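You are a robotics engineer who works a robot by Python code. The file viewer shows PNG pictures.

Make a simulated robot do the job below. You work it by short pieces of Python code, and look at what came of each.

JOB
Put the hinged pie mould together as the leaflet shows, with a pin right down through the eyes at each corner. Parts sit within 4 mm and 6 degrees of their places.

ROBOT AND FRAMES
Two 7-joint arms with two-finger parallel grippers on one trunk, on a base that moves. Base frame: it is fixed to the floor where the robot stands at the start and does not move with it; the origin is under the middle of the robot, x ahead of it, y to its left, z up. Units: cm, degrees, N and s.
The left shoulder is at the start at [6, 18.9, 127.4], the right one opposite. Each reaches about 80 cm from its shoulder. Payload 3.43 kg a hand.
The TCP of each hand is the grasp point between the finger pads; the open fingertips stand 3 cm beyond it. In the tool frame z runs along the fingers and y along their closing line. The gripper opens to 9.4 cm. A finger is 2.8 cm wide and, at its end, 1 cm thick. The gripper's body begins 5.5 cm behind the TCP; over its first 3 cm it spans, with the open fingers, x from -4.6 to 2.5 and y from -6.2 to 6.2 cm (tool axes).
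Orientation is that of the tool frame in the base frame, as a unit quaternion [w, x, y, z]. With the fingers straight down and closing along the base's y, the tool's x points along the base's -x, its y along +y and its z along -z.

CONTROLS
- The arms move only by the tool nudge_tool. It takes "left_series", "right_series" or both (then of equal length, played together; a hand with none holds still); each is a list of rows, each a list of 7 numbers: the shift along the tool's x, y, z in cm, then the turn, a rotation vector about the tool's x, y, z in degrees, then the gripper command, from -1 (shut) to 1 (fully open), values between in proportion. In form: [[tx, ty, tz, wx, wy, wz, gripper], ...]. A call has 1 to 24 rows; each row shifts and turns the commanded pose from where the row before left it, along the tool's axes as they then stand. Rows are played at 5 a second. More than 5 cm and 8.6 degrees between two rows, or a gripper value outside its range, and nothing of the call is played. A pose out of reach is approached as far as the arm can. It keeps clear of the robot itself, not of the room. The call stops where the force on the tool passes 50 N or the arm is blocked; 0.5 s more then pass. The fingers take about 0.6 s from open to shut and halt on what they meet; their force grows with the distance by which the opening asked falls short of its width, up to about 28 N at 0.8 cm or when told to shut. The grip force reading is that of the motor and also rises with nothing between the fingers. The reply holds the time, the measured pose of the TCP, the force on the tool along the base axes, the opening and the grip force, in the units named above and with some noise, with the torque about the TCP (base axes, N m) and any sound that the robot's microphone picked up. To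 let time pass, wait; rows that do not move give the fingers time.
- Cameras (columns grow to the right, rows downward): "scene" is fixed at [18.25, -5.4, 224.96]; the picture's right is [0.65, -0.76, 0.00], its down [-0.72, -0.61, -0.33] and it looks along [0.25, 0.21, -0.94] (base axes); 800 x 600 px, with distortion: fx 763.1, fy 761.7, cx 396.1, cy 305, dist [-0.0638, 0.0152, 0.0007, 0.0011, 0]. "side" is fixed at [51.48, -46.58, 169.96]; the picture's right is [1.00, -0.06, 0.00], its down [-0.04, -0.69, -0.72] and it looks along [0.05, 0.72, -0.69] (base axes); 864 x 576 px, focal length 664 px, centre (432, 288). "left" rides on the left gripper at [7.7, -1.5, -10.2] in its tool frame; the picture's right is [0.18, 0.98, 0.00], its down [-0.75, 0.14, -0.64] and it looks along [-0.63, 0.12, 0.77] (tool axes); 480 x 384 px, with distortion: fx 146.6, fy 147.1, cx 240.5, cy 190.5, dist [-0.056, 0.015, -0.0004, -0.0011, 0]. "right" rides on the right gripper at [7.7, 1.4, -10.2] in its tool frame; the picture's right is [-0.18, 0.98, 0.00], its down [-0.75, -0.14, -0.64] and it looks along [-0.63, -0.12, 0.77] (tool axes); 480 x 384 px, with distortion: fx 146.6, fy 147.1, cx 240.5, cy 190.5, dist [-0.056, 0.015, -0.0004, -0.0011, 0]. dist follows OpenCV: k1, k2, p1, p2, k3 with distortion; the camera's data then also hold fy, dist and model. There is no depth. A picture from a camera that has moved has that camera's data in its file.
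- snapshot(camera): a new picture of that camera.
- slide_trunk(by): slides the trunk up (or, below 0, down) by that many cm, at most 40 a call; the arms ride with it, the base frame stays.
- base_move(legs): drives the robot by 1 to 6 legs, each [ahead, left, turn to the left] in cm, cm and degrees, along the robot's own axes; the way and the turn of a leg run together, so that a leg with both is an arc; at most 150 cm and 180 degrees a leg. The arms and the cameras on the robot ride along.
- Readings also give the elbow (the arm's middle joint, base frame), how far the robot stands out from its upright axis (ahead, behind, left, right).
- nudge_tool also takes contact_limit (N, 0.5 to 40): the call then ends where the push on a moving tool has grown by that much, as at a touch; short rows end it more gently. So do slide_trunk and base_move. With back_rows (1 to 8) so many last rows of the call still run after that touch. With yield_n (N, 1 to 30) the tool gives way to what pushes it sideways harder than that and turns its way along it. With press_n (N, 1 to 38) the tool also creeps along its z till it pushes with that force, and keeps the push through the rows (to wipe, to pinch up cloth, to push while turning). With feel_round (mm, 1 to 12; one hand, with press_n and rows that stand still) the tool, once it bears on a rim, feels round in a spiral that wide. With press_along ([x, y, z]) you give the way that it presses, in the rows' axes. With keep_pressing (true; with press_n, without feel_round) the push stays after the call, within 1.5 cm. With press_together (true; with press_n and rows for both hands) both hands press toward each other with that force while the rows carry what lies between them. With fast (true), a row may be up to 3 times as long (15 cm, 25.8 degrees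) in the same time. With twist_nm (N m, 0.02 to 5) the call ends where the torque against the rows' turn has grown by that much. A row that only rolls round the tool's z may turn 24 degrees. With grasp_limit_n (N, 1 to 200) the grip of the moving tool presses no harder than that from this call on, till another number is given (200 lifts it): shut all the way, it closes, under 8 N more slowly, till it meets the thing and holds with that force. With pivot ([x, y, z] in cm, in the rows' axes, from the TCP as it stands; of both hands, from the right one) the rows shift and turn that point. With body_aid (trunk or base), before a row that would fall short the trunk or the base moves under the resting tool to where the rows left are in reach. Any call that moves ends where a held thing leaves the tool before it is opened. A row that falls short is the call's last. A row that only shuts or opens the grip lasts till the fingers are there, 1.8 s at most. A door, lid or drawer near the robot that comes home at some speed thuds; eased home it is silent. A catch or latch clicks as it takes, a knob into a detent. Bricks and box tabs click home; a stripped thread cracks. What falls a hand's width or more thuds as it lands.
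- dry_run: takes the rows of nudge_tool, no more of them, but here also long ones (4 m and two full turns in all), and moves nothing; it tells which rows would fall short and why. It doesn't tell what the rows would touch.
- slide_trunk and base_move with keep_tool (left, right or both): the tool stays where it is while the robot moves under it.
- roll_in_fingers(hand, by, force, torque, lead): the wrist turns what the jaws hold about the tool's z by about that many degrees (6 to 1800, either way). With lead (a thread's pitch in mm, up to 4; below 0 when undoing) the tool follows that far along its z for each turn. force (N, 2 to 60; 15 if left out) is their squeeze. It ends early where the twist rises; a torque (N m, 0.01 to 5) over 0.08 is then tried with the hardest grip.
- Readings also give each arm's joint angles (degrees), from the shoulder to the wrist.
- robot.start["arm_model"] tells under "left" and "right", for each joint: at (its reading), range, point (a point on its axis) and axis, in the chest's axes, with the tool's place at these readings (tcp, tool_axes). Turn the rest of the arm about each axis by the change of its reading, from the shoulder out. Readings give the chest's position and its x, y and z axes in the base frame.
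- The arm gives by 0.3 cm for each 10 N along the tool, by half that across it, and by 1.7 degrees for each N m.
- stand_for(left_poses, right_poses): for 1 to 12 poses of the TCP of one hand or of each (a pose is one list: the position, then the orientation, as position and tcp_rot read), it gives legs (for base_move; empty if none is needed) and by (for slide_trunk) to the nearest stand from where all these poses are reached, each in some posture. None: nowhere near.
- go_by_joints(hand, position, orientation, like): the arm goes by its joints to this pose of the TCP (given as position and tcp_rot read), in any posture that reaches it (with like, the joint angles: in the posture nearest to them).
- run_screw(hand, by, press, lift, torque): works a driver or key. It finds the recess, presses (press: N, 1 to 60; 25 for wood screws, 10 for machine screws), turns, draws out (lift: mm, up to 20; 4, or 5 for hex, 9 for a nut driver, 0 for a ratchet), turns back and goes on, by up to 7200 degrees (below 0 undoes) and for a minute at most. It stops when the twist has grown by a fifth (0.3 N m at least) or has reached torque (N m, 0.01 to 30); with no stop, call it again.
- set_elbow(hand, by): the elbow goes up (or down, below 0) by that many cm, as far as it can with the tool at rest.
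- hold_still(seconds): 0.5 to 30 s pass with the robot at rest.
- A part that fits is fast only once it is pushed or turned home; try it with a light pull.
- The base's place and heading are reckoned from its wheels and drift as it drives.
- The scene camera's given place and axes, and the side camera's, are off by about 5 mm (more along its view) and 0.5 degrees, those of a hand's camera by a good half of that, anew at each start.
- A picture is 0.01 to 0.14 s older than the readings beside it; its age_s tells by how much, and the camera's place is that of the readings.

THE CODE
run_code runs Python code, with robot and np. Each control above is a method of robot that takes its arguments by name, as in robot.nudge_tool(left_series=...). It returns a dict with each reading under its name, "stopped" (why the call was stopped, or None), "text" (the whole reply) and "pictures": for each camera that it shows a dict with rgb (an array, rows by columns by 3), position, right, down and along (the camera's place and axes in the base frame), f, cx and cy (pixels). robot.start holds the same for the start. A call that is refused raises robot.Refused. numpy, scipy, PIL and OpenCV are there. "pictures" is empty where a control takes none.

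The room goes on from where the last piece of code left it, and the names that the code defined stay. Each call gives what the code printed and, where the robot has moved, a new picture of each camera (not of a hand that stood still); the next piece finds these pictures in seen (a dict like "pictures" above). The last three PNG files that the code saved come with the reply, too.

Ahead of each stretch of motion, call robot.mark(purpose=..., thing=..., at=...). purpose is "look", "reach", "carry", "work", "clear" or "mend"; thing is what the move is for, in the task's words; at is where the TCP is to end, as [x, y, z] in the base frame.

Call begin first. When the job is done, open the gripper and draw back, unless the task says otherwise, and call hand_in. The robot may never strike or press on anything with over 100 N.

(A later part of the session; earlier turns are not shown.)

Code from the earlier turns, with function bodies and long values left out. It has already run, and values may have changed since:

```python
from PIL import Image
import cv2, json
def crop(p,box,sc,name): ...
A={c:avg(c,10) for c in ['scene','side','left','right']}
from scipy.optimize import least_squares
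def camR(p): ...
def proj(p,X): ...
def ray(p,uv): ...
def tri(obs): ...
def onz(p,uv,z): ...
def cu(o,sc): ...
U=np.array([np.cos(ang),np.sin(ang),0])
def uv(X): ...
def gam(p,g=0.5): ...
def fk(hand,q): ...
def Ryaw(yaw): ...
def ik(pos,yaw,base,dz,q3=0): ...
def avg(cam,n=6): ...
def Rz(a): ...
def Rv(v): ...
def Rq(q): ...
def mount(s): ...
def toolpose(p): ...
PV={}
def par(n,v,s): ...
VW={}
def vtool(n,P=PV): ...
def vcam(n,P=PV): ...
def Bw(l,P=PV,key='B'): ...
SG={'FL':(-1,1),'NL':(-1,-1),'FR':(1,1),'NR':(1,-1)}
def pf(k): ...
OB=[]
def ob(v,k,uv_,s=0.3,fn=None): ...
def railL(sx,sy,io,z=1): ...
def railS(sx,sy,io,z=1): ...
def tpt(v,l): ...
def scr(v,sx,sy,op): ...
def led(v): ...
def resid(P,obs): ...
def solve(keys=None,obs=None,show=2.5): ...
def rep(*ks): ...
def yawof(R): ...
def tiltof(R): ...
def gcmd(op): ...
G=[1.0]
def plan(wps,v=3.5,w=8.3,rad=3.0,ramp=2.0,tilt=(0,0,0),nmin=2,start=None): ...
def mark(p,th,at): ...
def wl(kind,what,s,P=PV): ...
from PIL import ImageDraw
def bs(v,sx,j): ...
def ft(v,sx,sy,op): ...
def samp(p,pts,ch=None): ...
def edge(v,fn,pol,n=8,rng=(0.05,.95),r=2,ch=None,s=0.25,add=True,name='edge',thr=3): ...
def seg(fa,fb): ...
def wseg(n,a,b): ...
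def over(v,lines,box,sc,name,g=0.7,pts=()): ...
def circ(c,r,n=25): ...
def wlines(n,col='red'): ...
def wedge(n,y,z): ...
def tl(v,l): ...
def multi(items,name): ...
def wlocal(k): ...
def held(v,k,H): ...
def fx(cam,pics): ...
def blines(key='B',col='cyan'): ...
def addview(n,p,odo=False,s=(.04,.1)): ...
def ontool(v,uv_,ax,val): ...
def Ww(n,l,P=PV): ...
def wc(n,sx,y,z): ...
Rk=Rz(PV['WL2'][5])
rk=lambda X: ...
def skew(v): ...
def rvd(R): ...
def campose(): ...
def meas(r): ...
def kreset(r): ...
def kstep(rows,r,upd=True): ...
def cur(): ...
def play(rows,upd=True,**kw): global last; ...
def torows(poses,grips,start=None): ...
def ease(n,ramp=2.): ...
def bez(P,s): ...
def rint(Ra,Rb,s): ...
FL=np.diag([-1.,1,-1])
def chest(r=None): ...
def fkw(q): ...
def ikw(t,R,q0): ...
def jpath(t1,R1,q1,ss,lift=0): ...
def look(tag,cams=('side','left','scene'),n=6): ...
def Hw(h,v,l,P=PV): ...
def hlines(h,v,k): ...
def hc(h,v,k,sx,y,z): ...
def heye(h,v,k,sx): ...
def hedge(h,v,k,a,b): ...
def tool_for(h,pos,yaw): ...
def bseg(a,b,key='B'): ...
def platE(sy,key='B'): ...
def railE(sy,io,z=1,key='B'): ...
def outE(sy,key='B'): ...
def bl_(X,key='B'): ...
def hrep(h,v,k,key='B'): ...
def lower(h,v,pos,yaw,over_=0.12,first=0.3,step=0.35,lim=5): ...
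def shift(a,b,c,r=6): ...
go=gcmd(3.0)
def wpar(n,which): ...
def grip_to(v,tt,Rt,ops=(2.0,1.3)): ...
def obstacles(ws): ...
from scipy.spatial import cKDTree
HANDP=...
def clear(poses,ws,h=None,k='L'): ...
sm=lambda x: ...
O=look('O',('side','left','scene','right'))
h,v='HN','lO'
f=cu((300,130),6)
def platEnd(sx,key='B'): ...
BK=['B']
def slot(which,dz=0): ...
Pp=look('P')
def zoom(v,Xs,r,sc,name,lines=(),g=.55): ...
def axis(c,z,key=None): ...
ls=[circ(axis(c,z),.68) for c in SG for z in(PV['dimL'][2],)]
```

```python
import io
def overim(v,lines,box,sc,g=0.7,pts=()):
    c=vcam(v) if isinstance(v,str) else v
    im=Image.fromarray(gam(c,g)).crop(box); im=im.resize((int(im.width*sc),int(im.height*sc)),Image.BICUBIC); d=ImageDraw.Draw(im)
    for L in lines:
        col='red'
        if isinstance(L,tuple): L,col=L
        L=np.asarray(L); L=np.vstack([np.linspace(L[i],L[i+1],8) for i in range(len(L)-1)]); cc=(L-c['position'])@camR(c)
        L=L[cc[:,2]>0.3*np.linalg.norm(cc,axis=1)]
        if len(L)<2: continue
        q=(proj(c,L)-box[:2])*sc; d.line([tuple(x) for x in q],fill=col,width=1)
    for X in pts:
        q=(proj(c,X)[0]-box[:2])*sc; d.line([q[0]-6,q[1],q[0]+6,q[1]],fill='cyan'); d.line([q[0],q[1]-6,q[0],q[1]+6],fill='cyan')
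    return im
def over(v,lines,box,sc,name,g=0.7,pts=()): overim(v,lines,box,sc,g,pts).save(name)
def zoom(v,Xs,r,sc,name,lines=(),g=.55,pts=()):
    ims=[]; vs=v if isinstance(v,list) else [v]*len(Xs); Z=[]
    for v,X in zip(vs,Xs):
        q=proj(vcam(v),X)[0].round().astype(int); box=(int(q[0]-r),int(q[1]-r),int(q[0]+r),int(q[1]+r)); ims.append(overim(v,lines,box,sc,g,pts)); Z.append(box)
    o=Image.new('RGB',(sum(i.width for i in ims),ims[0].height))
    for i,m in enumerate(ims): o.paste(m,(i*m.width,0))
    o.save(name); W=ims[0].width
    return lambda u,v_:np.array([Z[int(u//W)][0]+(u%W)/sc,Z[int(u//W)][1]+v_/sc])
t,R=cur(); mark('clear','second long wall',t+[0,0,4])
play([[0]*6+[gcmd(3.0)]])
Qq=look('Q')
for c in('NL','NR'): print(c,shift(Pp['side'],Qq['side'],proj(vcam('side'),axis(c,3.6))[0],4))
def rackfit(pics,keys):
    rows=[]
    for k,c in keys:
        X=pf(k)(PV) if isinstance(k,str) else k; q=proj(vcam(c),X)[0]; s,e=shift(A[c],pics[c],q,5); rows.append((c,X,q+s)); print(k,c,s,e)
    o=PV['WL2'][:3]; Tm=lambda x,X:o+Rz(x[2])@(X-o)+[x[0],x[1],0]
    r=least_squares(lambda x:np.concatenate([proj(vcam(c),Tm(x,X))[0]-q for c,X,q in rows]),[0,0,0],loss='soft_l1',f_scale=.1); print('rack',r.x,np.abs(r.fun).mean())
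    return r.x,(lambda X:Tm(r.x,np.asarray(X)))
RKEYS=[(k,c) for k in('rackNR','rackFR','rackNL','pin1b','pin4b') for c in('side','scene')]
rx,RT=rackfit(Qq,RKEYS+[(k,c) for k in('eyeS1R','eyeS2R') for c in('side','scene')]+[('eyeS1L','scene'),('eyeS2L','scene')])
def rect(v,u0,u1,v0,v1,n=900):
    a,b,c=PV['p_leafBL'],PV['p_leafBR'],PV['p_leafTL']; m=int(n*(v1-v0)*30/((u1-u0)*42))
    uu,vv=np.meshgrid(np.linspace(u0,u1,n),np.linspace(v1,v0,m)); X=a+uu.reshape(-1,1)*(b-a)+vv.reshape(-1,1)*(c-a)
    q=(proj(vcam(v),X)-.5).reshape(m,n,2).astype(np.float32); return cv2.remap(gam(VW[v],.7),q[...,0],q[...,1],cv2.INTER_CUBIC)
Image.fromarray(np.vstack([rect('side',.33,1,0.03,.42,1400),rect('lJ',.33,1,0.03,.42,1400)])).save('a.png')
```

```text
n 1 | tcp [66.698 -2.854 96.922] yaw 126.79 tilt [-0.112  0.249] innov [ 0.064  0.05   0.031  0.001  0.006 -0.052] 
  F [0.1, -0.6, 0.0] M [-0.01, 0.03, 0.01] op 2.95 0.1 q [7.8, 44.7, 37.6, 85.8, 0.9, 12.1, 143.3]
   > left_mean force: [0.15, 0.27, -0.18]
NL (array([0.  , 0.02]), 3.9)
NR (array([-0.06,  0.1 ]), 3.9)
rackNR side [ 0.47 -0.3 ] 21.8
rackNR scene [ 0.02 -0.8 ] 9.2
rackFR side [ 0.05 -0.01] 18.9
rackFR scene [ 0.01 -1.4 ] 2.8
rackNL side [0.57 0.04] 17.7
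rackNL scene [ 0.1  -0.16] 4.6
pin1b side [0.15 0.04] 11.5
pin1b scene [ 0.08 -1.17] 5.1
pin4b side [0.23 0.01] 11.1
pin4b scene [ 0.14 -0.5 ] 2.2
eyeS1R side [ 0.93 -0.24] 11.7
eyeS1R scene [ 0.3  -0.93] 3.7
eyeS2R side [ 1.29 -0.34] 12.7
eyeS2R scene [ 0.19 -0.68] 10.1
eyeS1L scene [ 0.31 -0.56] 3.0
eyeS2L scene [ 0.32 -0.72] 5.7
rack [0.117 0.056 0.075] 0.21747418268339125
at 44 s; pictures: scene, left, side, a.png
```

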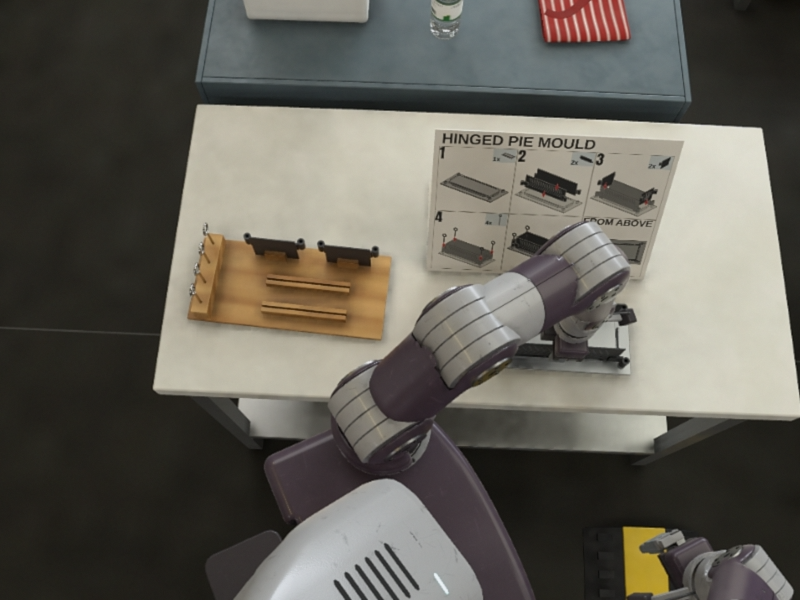

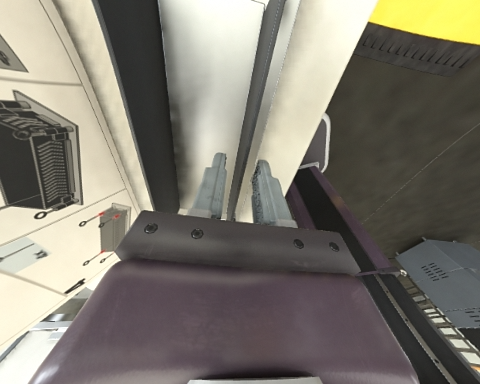

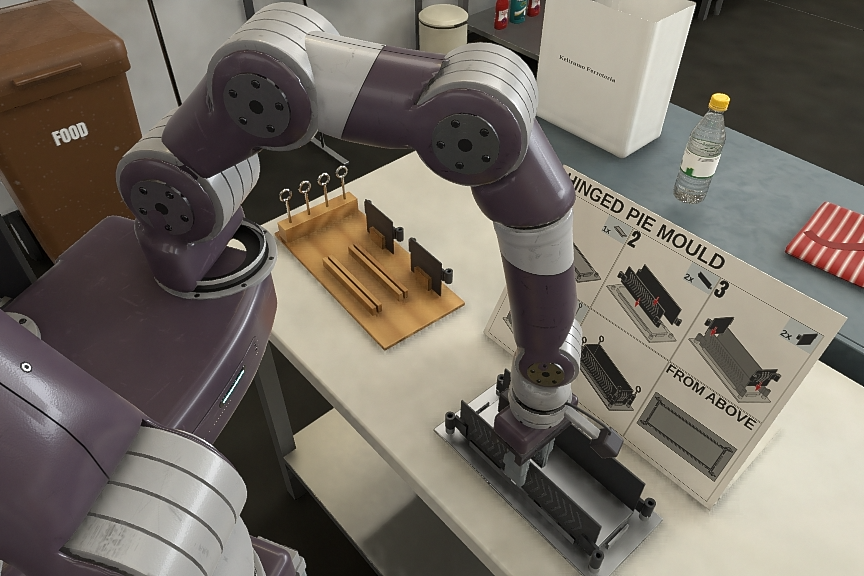

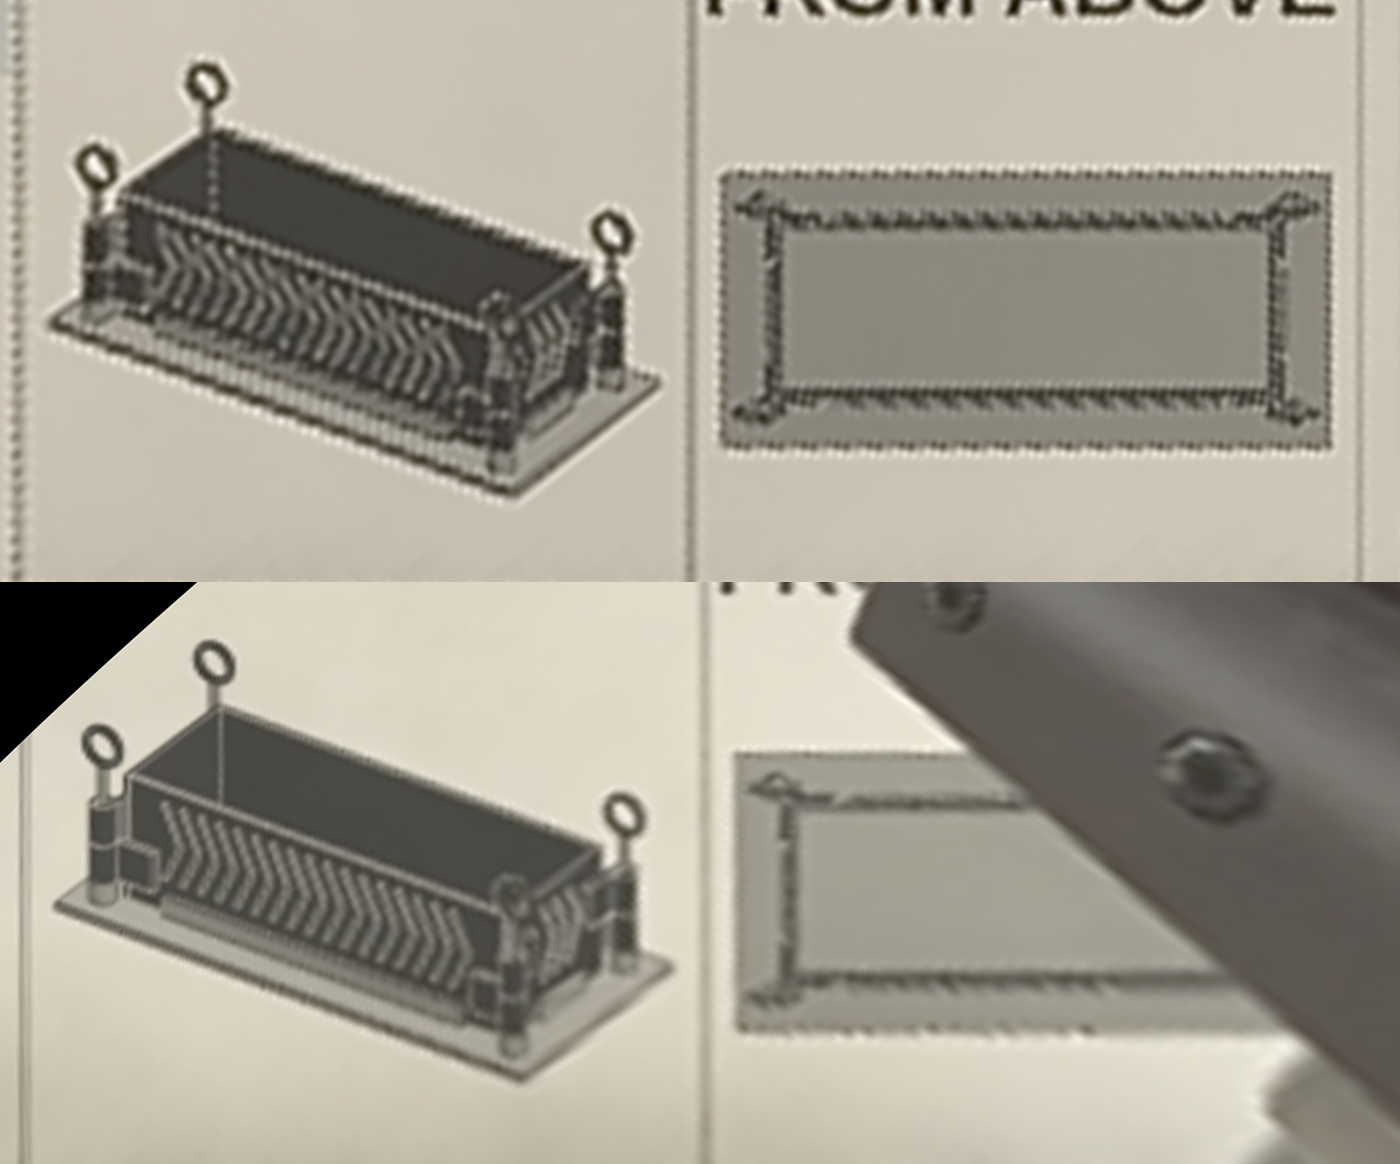

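```python
from scipy.ndimage import gaussian_filter
def shift(a,b,c,r=6):
    g=np.mgrid[-r:r+1,-r:r+1]; x0,y0=max(0,int(c[0])-25),max(0,int(c[1])-25); pts=np.stack([g[1]+c[0]-x0,g[0]+c[1]-y0],-1).astype(float)
    sub=lambda p:{'f32':gaussian_filter(p['f32'][y0:y0+50,x0:x0+50].astype(float),(.7,.7,0))}
    ta=samp(sub(a),pts).ravel(); sb_=sub(b)
    s=least_squares(lambda x:samp(sb_,pts+x[:2]).ravel()*x[2]+x[3]-ta,[0.01,0.01,1,0]); return s.x[:2].round(2),round(float(np.std(s.fun)),1)
rx,RT=rackfit(Qq,RKEYS+[(k,c) for k in('eyeS1R','eyeS2R') for c in('side','scene')]+[('eyeS1L','scene'),('eyeS2L','scene')])
for a,b in(('S1','S3'),('S2','S4')):
    w=PV['W'+a]; par('W'+b,[*RT(w[:3]),w[3],0,w[5]+rx[2]],[.05,.05,.02,.3,.03,.15])
wpar('LN','N')
t,R=cur(); y0=yawof(R); w=PV['WS4']; g=Ww('S4',[0,0,2.5]); zg=w[2]+PV['dimL'][1]+0.8; yg=w[5]+180
rows,Q=plan([[t[0],t[1],102.3,y0,go],[g[0],g[1],102.3,yg,go],[g[0],g[1],zg,yg,go]],v=4.0,rad=[(3,5),(5,3)],ramp=2.5)
poses=[(q[:3],Ryaw(q[3])) for q in Q]; cl_=clear(poses,['LF','LN','S3','S4']); print(cl_)
dd=robot.dry_run(left_series=rows)['text']; print(len(rows),dd,Q[-1]); assert 'every row' in dd and cl_[1].min()>3
print(np.array([np.r_[bl_(q[:3]),rk(q[:3])] for q in Q]).round(1))
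```

```text
rackNR side [ 1.6  -0.17] 8.5
rackNR scene [ 2.31 -0.72] 4.3
rackFR side [ 1.26 -0.55] 4.2
rackFR scene [ 0.33 -1.48] 1.9
rackNL side [1.28 0.06] 11.6
rackNL scene [ 0.58 -0.29] 2.2
pin1b side [0.64 0.16] 2.0
pin1b scene [ 0.69 -0.45] 1.2
pin4b side [ 0.57 -0.11] 3.0
pin4b scene [ 0.26 -0.34] 1.5
eyeS1R side [ 1.09 -0.26] 5.1
eyeS1R scene [ 0.34 -0.94] 2.3
eyeS2R side [ 1.33 -0.48] 4.2
eyeS2R scene [ 0.35 -1.1 ] 2.4
eyeS1L scene [ 0.33 -0.62] 1.6
eyeS2L scene [ 0.35 -0.87] 2.8
rack [0.192 0.042 0.266] 0.14071936907623517
[[ 0.1  1.   3.3  3.2  3.6  3.2  5.2  8.3  9.5  5.9  3.2  3.1  0.9  0.2  0.3]
 [15.4 16.5 16.5 15.2 13.8 12.4 11.   9.6  8.3  7.6  8.7 10.9 11.4 10.4 10. ]
 [46.8 46.8 48.  49.5 51.  52.5 54.1 55.6 57.1 58.6 60.1 61.7 62.9 63.  63. ]]
15 every row is in reach [ 56.58   38.001  97.116 123.904  -0.362]
[[  0.1  -4.3   9.2  46.7  -8.6   8.8]
 [  0.   -4.2  11.6  46.6  -8.6  11.2]
 [ -2.8  -3.   13.7  43.7  -7.6  13.3]
 [ -6.5  -1.5  13.8  40.   -6.2  13.4]
 [-10.1   0.   13.8  36.2  -4.9  13.4]
 [-13.7   1.6  13.8  32.5  -3.5  13.4]
 [-17.4   3.1  13.8  28.8  -2.2  13.4]
 [-21.    4.7  13.8  25.1  -0.9  13.4]
 [-24.6   6.2  13.8  21.4   0.5  13.4]
 [-28.3   7.7  13.8  17.7   1.8  13.4]
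 [-31.9   9.3  13.8  13.9   3.2  13.4]
 [-35.6  10.8  13.7  10.2   4.5  13.3]
 [-38.5  12.1  11.8   7.2   5.6  11.4]
 [-38.7  12.1   9.4   7.1   5.6   9. ]
 [-38.7  12.1   8.6   7.1   5.6   8.2]]
at 44 s; pictures: scene, side
```

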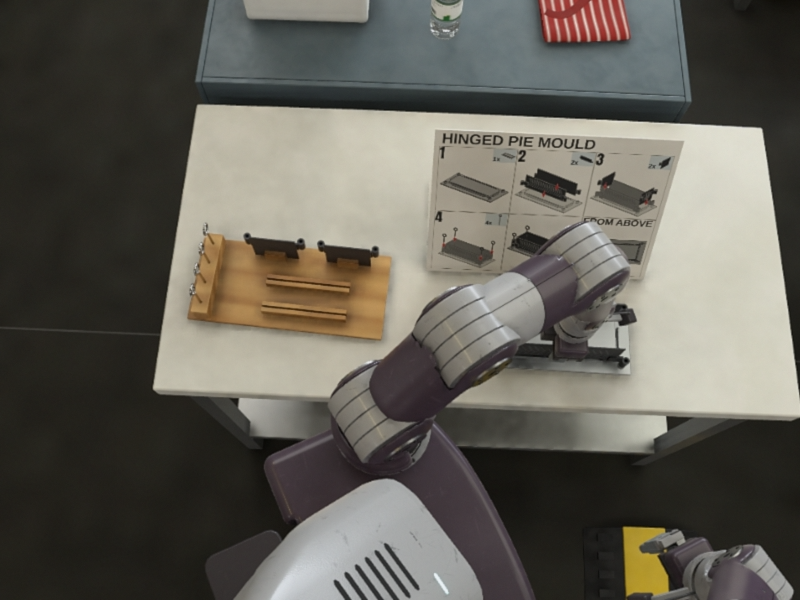

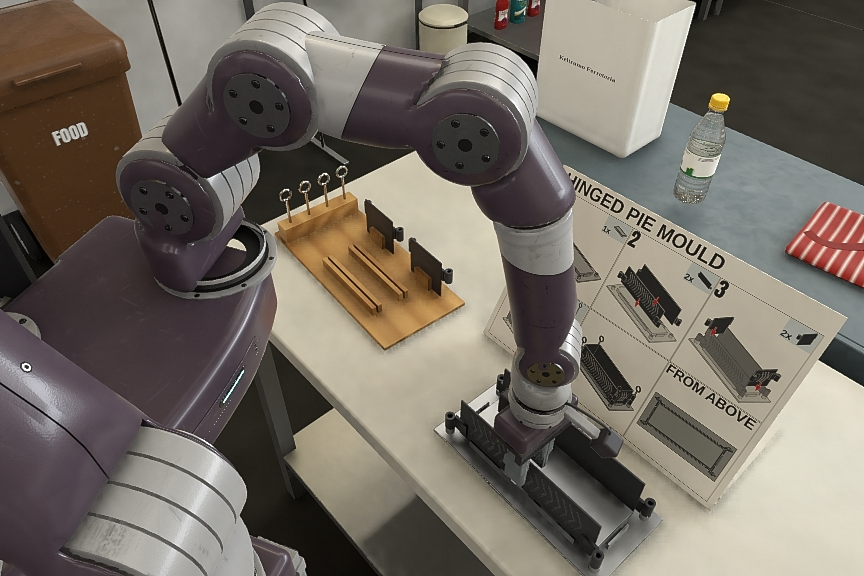

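```python
mark('reach','first short wall',Q[-1]); play(rows)
R_=look('R')
over('lR',wlines('S4')+wlines('S3'),(160,0,360,230),5.5,'a.png')
crop(gam(R_['side'],.6),(435,360,670,576),6.5,'b.png'); crop(gam(R_['scene'],.7),(460,275,645,385),8,'c.png')
```

```text
n 15 | tcp [56.692 38.186 97.08 ] yaw 123.88 tilt [-0.184  0.044] innov [ 0.137  0.242 -0.035 -0.313  0.074 -0.007] 
  F [0.4, -0.3, 0.5] M [0.02, -0.03, -0.01] op 2.95 0.0 q [75.9, 47.3, 35.4, 80.9, 0.6, 16.5, 72.7]
at 47 s; pictures: scene, left, side, a.png, b.png, c.png
```

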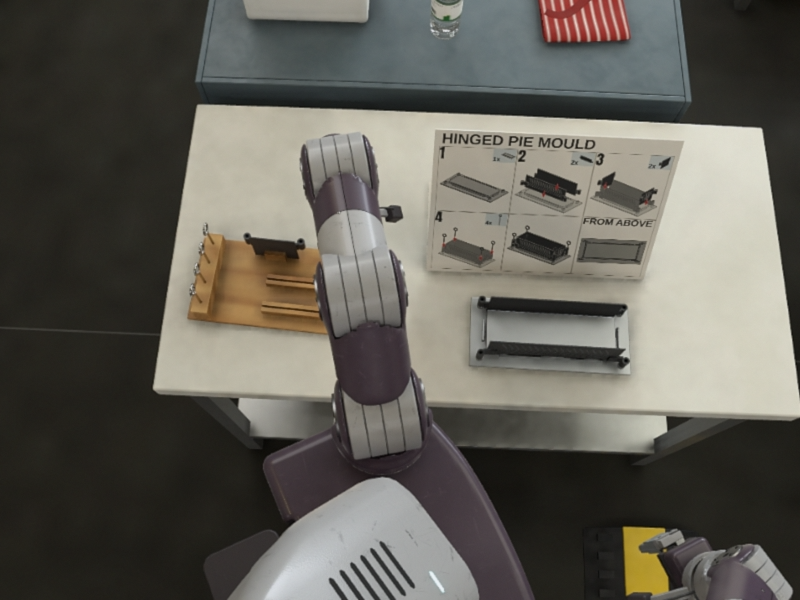

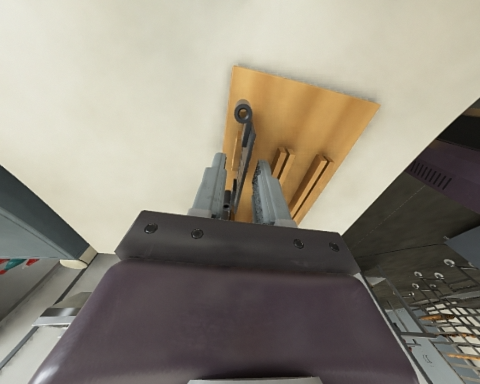

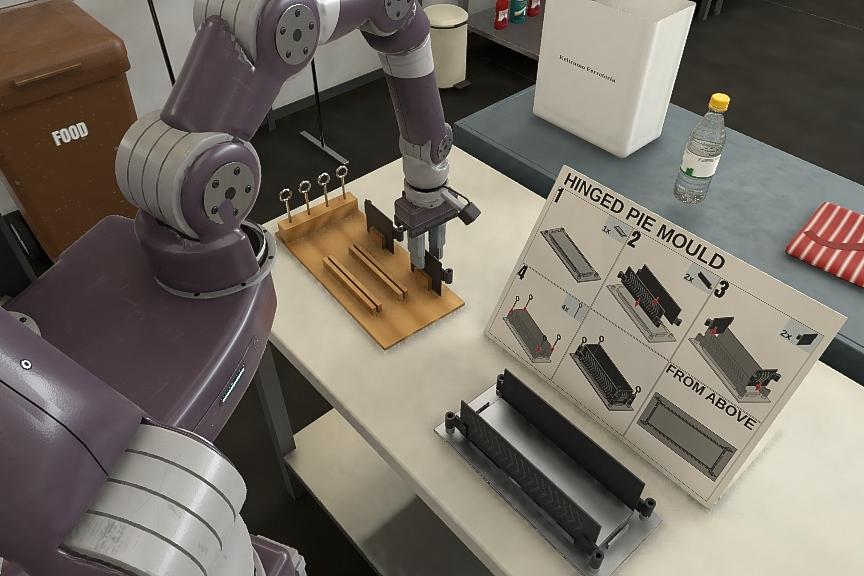

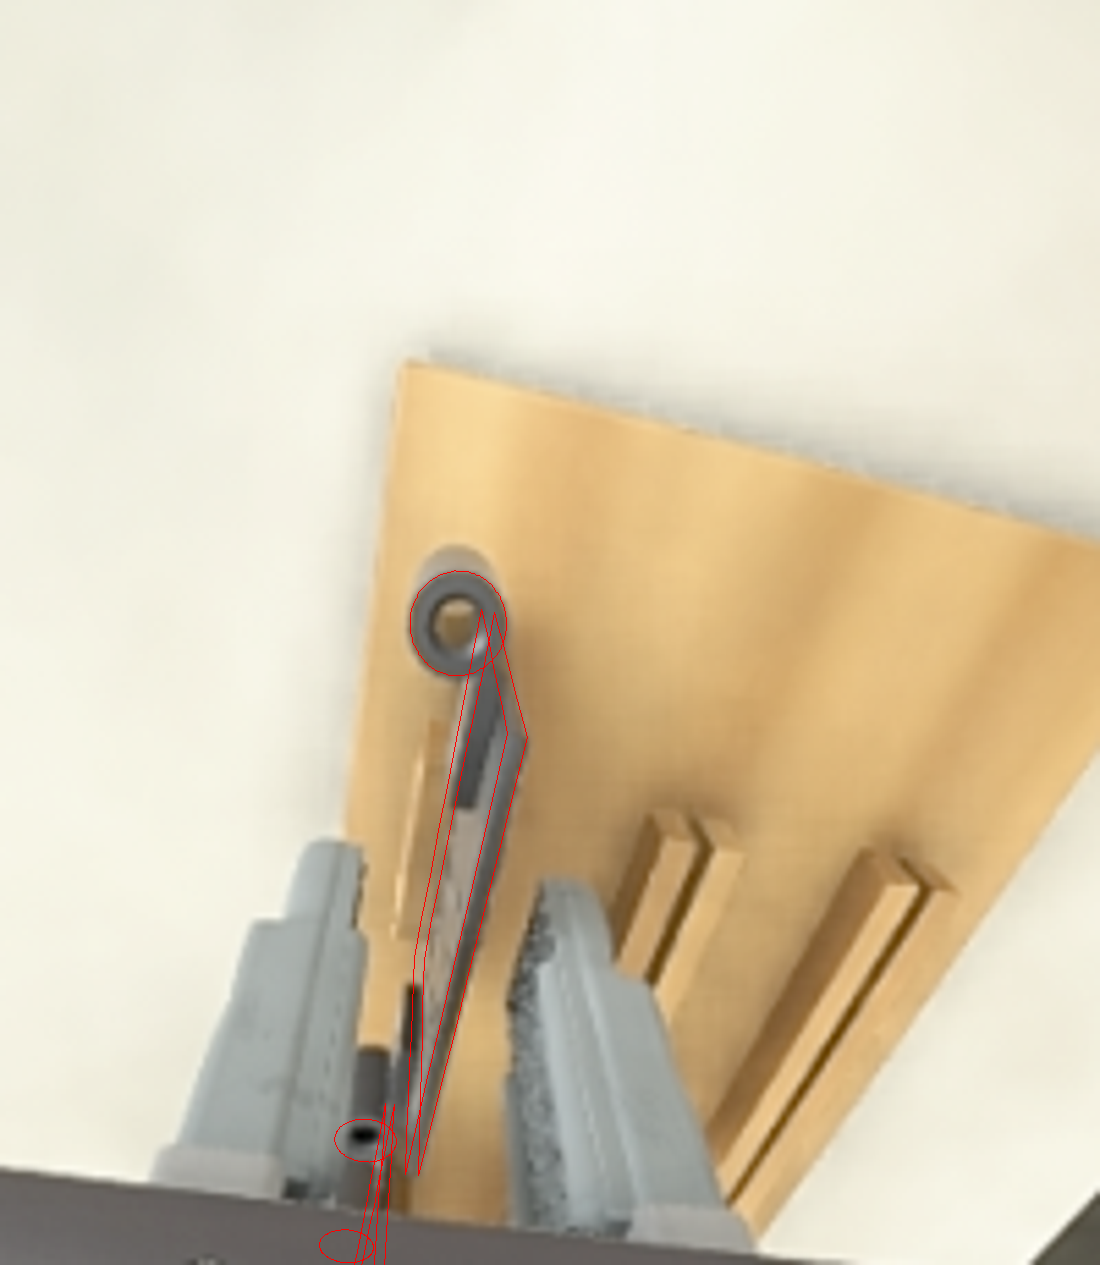

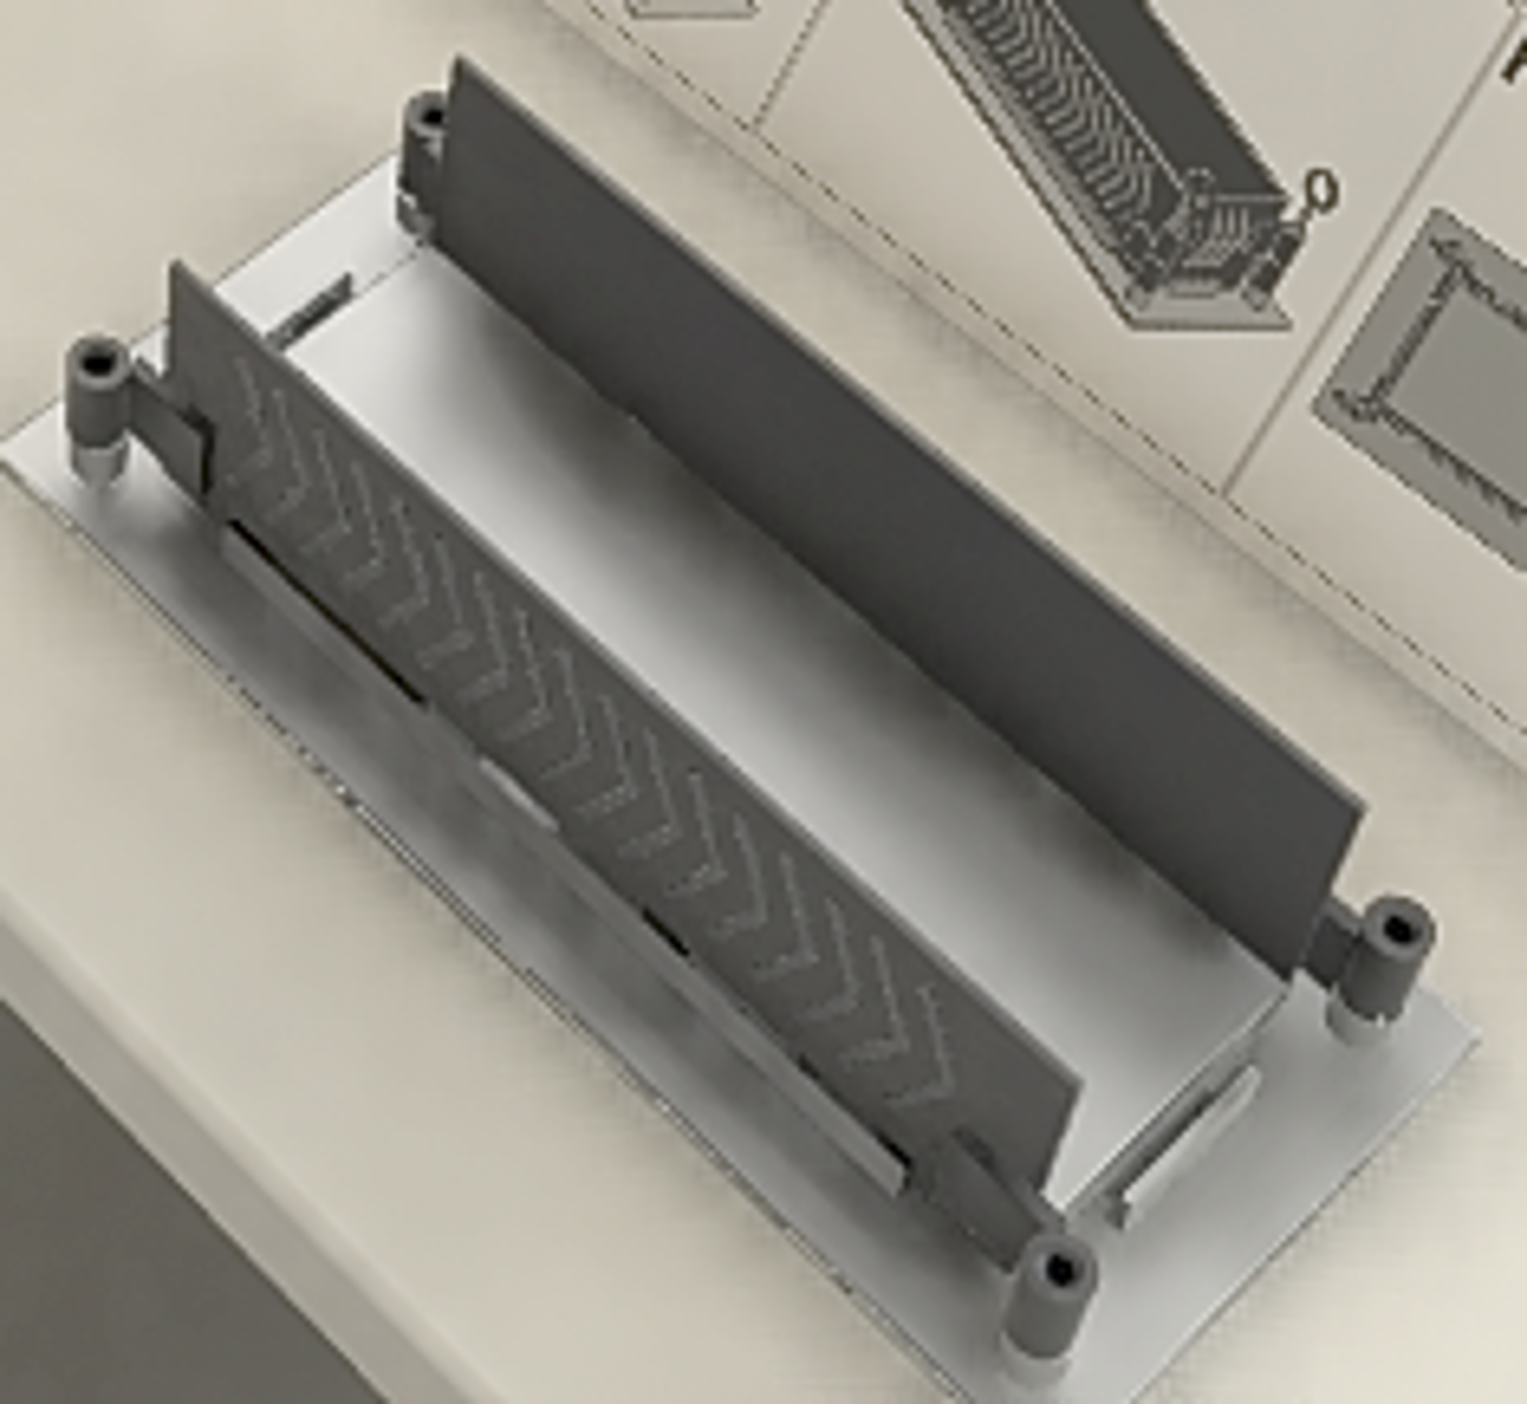

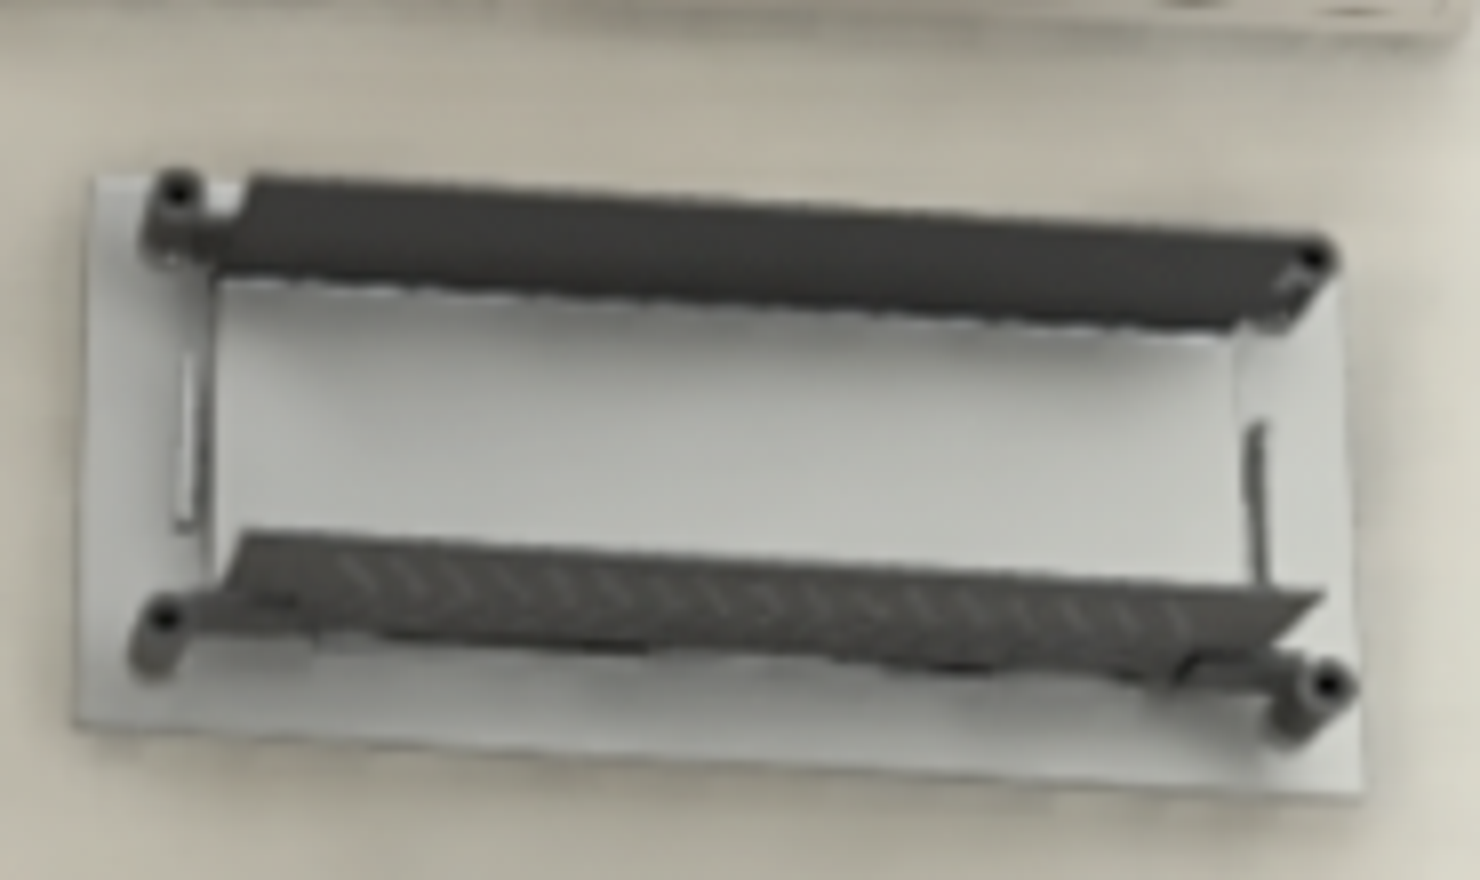

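```python
f=cu((435,360),6.5); ob('sideR','eyeLNR',f(97,362),.2); ob('sideR','eyeLNL',f(1061,1270),.2); ob('sideR','LNtopR',f(176,258),.4); ob('sideR','LNtopL',f(1081,1086),.4)
f=cu((460,275),8); ob('sceneR','eyeLNR',f(166,618),.25); ob('sceneR','eyeLNL',f(1329,684),.25); ob('sceneR','LNtopR',f(242,531),.5); ob('sceneR','LNtopL',f(1325,594),.5)
par('er',[0.68],.1)
def ecirc(n,s): return lambda P:np.array([Ww(n,x,P) for x in circ(wl(n[0],'eye',s,P),P['er'][0],25)])
def Ww(n,l,P=PV): w=P['W'+n]; return w[:3]+np.array(l,float)@(Rz(w[5])@Rv([w[3],w[4],0])).T
def ecirc(n,s): return lambda P:Ww(n,circ(wl(n[0],'eye',s,P),P['er'][0],37),P)
f=cu((160,0),5.5); ob('lR','eyeS4R',f(457,626),.25); ob('lR','eyeS4L',f(364,1138),.35)
print(edge('lR',wedge('S4',-1,1),-1,rng=(.75,.97),n=4))
for k,c in [('eyeS1R','side'),('eyeS2R','side'),('eyeS1R','scene'),('eyeS2R','scene'),('eyeS1L','scene'),('eyeS2L','scene')]:
    o=[o for o in OB if o[0]==c and o[1]==k][0]; s,_=shift(A[c],Qq[c],o[3],5); ob(c+'Q',k.replace('S1','S3').replace('S2','S4'),o[3]+s,o[4])
solve(show=4); rep('WS4','WLN','WLF','B','eoff','dimS','dimL','v_lR')
def wrep(*ns):
    for n in ns:
        for s in(-1,1): print(n,'bot',bl_(wc(n,s,0,0)(PV),BK[0]),'top',bl_(wc(n,s,0,1)(PV),BK[0]),'eye',bl_(pf('eye'+n+'LR'[s>0])(PV),BK[0]))
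wrep('LF','LN')
t,R=vtool('lR'); print('top in tool',[R.T@(wc('S4',s,0,1)(PV)-t) for s in(-1,0,1)],R.T@(wc('S4',0,0,0)(PV)-t))
```

```text
[nan nan nan -1.]
rms 0.7392405053167628
   lC edge [1.4 0. ]
   lC edge [-1.214  0.   ]
WS4 [ 56.592  38.006  88.745  -0.251  -0.001 -56.109] +- [0.03  0.029 0.019 0.254 0.03  0.124]
WLN [ 66.64   -2.642  88.513   0.064  -0.001 126.859] +- [0.031 0.033 0.046 0.146 0.03  0.081]
WLF [ 73.389   2.371  88.518   0.022   0.001 -53.173] +- [0.029 0.03  0.045 0.138 0.029 0.067]
B [ 70.053  -0.207  88.512 -53.133] +- [0.025 0.026 0.045 0.048]
eoff [0.912] +- [0.011]
dimS [4.261 7.6   6.033] +- [0.012 1.    0.027]
dimL [11.938  7.568  3.564] +- [0.013 0.024 0.025]
v_lR [ 0.006 -0.011  0.024  0.009 -0.006  0.006] +- [0.028 0.029 0.036 0.08  0.08  0.077]
LF bot [-12.      4.225   0.006] top [-11.999   4.222   7.574] eye [-13.22    5.137   3.57 ]
LF bot [11.877  4.208  0.005] top [11.877  4.205  7.574] eye [13.099  5.118  3.57 ]
LN bot [11.839 -4.193  0.   ] top [11.839 -4.184  7.569] eye [13.06  -5.101  3.565]
LN bot [-12.038  -4.189   0.001] top [-12.037  -4.181   7.569] eye [-13.259  -5.097   3.566]
top in tool [array([-4.166,  0.172,  0.779]), array([0.095, 0.172, 0.792]), array([4.356, 0.173, 0.804])] [0.073 0.182 8.36 ]
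at 47 s; pictures: none, as the robot has not moved
```

```python
HFL={}
def HR(h,P=PV): return Rv(P[h][3:])@FL@(Rz(180) if HFL.get(h) else np.eye(3))
def Hw(h,v,l,P=PV):
    t,R=vtool(v,P); return t+(P[h][:3]+np.asarray(l,float)@HR(h,P).T)@R.T
def tool_for(h,pos,yaw):
    R=Rz(yaw)@HR(h).T; return np.asarray(pos)-R@PV[h][:3],R
def clear(poses,ws,h=None,k='L'):
    o,lf=obstacles(ws); to,tf=cKDTree(o),cKDTree(lf); out=[]; pts=HANDP
    if h:
        Lh=PV['dim'+k][0]; pts=np.vstack([pts,PV[h][:3]+np.array([[a,0,z] for a in np.linspace(-Lh,Lh,30) for z in(0,2,4,7.6)]+[wl(k,'eye',s) for s in(-1,1)])@HR(h).T])
    for t,R in poses:
        X=t+pts@R.T; out.append([to.query(X)[0].min(),tf.query(X)[0].min(),(X@U).min()])
    return np.array(out).round(1).T
w=PV['WS4']; g=Ww('S4',[0,0,2.0]); g[2]=vtool('lR')[0][2]; Rt=Ryaw(w[5]+180)
r=play(grip_to('lR',g,Rt)); assert 0.15<r['left_opening']<0.4
par('HS',[0,0,8.33,0,0,0],[.1,.03,.1,.3,.4,.15]); HFL['HS']=True
p,a=slot('R',4.2); d,Rd=tool_for('HS',p+Rz(a)[:,1]*0.25,a); t,R=cur(); y0=yawof(R); yd=yawof(Rd); d2=d+Rz(a)[:,1]*1.0
rows,Q=plan([[t[0],t[1],100.5,y0,-1],[*(t-Rk[:,1]*5+Rk[:,0]*12)[:2],106.6,y0-20,-1],[d2[0],d2[1],106.6,yd,-1],[*d,yd,-1]],v=3.3,rad=[(0.9,3),6,(4,2.5)],ramp=2.5)
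poses=[(q[:3],Ryaw(q[3])) for q in Q]; cl_=clear(poses,['LF','LN','S3'],'HS','S'); print(cl_)
print(np.array([np.r_[bl_(q[:3])-[0,0,8.33],rk(q[:3])-[0,0,8.33],q[3]] for q in Q]).round(1))
print(len(rows),robot.dry_run(left_series=rows[:24])['text'])
```

```text
n 3 | tcp [56.599 37.963 97.029] yaw 123.85 tilt [-0.017  0.037] innov [ 0.039 -0.071 -0.109 -0.186  0.126 -0.064] 
  F [-0.1, -1.6, 0.3] M [-0.1, 0.0, 0.0] op 0.21 28.2 q [75.8, 47.0, 35.8, 81.4, 0.0, 15.9, 73.3]
[[ 3.9  4.6  7.   9.8 12.7 12.4  9.9  7.2  4.7  3.2  2.3  2.2  2.2  2.2  2.2  2.2  2.2  2.2  1.8  1.1  0.7  0.6]
 [10.  10.3  9.2  8.2  8.4  9.3  9.4  8.7  8.6  8.8  9.1  9.3  9.6  9.9 10.3 10.6 11.  11.4 11.7 10.6  9.7  9.3]
 [62.9 62.9 61.8 60.4 59.1 57.9 56.9 56.2 55.7 55.1 53.8 52.6 51.4 50.3 49.3 48.3 47.4 46.6 45.9 45.6 45.6 45.6]]
Traceback (most recent call last):
  File "code46", line 21, in <module>
    print(np.array([np.r_[bl_(q[:3])-[0,0,8.33],rk(q[:3])-[0,0,8.33],q[3]] for q in Q]).round(1))
                                                ~~^^^^^^^
  File "code22", line 25, in <lambda>
    rk=lambda X:(np.asarray(X)-o)@Rk
                 ~~~~~~~~~~~~~^~
ValueError: setting an array element with a sequence. The requested array has an inhomogeneous shape after 1 dimensions. The detected shape was (5,) + inhomogeneous part.
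at 48 s; pictures: scene, left, side
```

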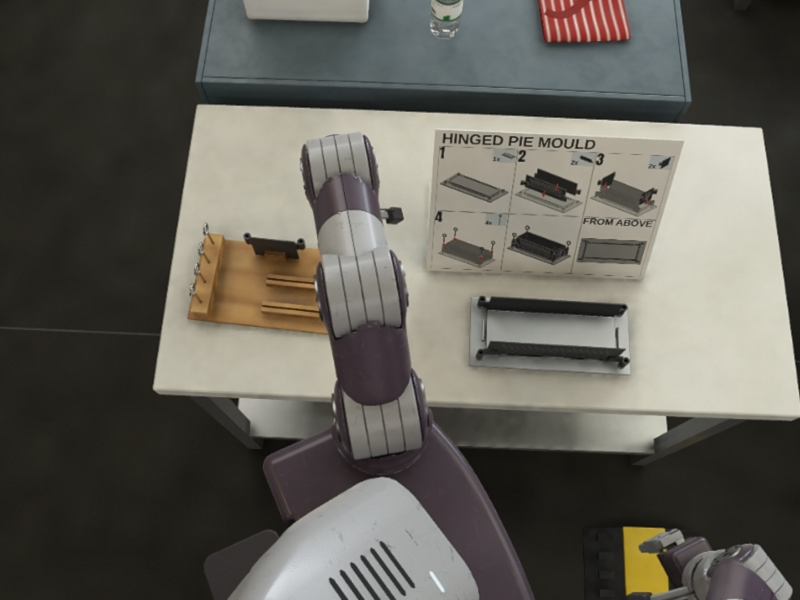

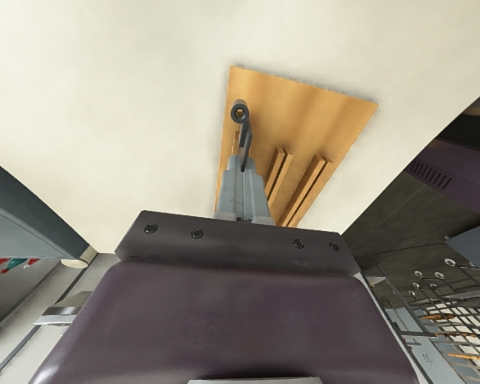

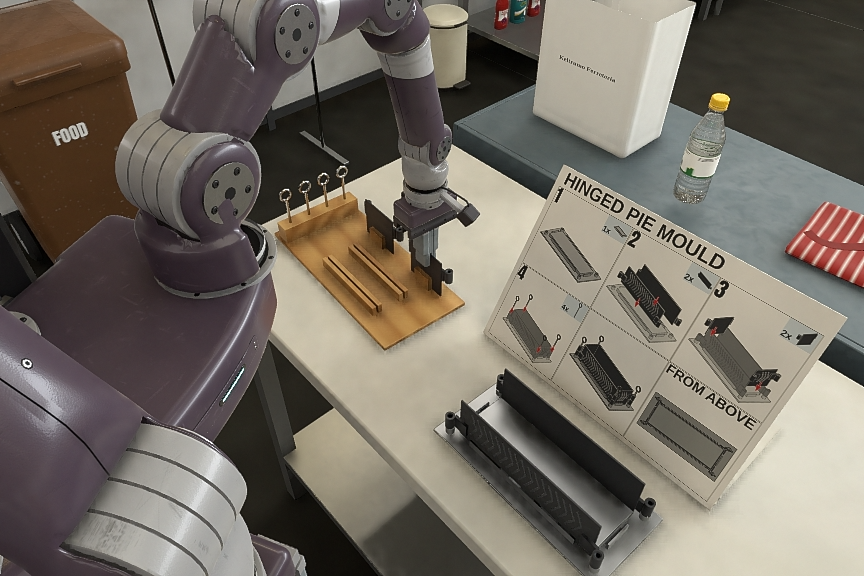

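```python
RO=PV['WL2'][:3].copy()
def rk(X): return (np.asarray(X)-RO)@Rk
def carry(t,R,lift,wps,rad,v=3.3,tilt=(0,0,0),ramp=2.0):
    """straight lift rows, then a rounded path at even speed that eases out"""
    y0=yawof(R); pre=[(t+[0,0,z],R) for z in lift]
    _,Qd=plan(wps,v=v/20,w=8.3/20,rad=rad,ramp=.1,start=pre[-1]); Qd=np.vstack([[*pre[-1][0],y0+360*round((Qd[0,3]-y0)/360),G[0]],Qd]); Ln=(len(Qd)-1)/20; n=1
    while True:
        k=np.arange(n)+.5; sp=np.minimum(1,np.minimum((k+1.2)/2.5,(n-k)/ramp))
        if sp.sum()>=Ln: break
        n+=1
    ss=np.cumsum(sp)/sp.sum(); Qn=np.array([np.interp(ss,np.linspace(0,1,len(Qd)),Qd[:,j]) for j in range(5)]).T; ti=tiltof(R)
    poses=pre+[(q[:3],Rv(ti*(1-s)+np.array(tilt)*s)@Ryaw(q[3])) for q,s in zip(Qn,ss)]
    return torows(poses,[G[0]]*len(pre)+list(Qn[:,4]),start=(t,R)),poses
t,R=cur()
rows,poses=carry(t,R,[.4,1.4,2.8],[[t[0],t[1],102.5,y0,-1],[*(t-Rk[:,1]*5+Rk[:,0]*14)[:2],106.6,y0-25,-1],[d2[0],d2[1],106.6,yd,-1],[*d,yd,-1]],[(2.6,5),6,(4,2.5)],v=3.5,ramp=3)
print(clear(poses,['LF','LN','S3'],'HS','S'))
print(np.array([np.r_[bl_(q)-[0,0,8.33],rk(q)-[0,0,8.33],yawof(R)] for q,R in poses]).round(1))
print(len(rows),robot.dry_run(left_series=rows[:24])['text'])
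```

```text
[[ 3.8  4.1  4.7  5.6  8.4 11.5 13.1 10.6  7.7  5.1  3.3  2.3  2.2  2.2  2.2  2.2  2.2  2.2  2.2  1.5  1.   0.7  0.6]
 [10.  10.2 10.4 10.2  8.8  8.2  8.8  9.1  8.4  8.3  8.6  8.9  9.1  9.5  9.8 10.2 10.6 11.  11.5 11.6 10.4  9.6  9.3]
 [63.  63.  63.  62.6 61.3 60.  58.7 57.5 56.7 56.  55.2 53.9 52.6 51.4 50.3 49.2 48.2 47.3 46.5 45.7 45.6 45.6 45.6]]
[[-38.6  12.1   0.6   7.1   5.7   0.3 123.9]
 [-38.6  12.1   1.6   7.1   5.7   1.3 123.9]
 [-38.6  12.1   3.    7.1   5.7   2.7 123.9]
 [-37.8  11.8   5.    7.9   5.4   4.8 122.4]
 [-35.2  10.7   6.6  10.6   4.5   6.4 117.6]
 [-32.3   9.5   7.6  13.6   3.4   7.3 112.3]
 [-29.3   8.2   8.4  16.6   2.3   8.2 106.9]
 [-26.3   7.2   9.1  19.7   1.4   8.9 101.5]
 [-23.1   6.3   9.6  22.9   0.7   9.3  96.1]
 [-19.9   5.6   9.7  26.1   0.2   9.5  90.8]
 [-16.6   5.    9.8  29.4  -0.2   9.5  85.5]
 [-13.4   4.5   9.8  32.7  -0.6   9.5  80.2]
 [-10.1   3.9   9.8  36.   -0.9   9.5  74.9]
 [ -6.8   3.4   9.8  39.3  -1.3   9.5  69.7]
 [ -3.6   2.8   9.8  42.6  -1.6   9.5  64.4]
 [ -0.3   2.3   9.8  45.9  -2.    9.5  59.1]
 [  3.    1.7   9.8  49.2  -2.4   9.5  53.9]
 [  6.2   1.2   9.8  52.5  -2.7   9.5  48.6]
 [  9.5   0.7   9.8  55.8  -3.1   9.5  43.3]
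 [ 12.6   0.1   9.   58.9  -3.5   8.7  38.1]
 [ 12.9   0.    6.4  59.2  -3.6   6.1  36.9]
 [ 12.6  -0.    4.7  58.9  -3.6   4.5  36.9]
 [ 12.5  -0.    4.2  58.8  -3.6   3.9  36.9]]
23 every row is in reach
at 48 s; pictures: scene, side
```

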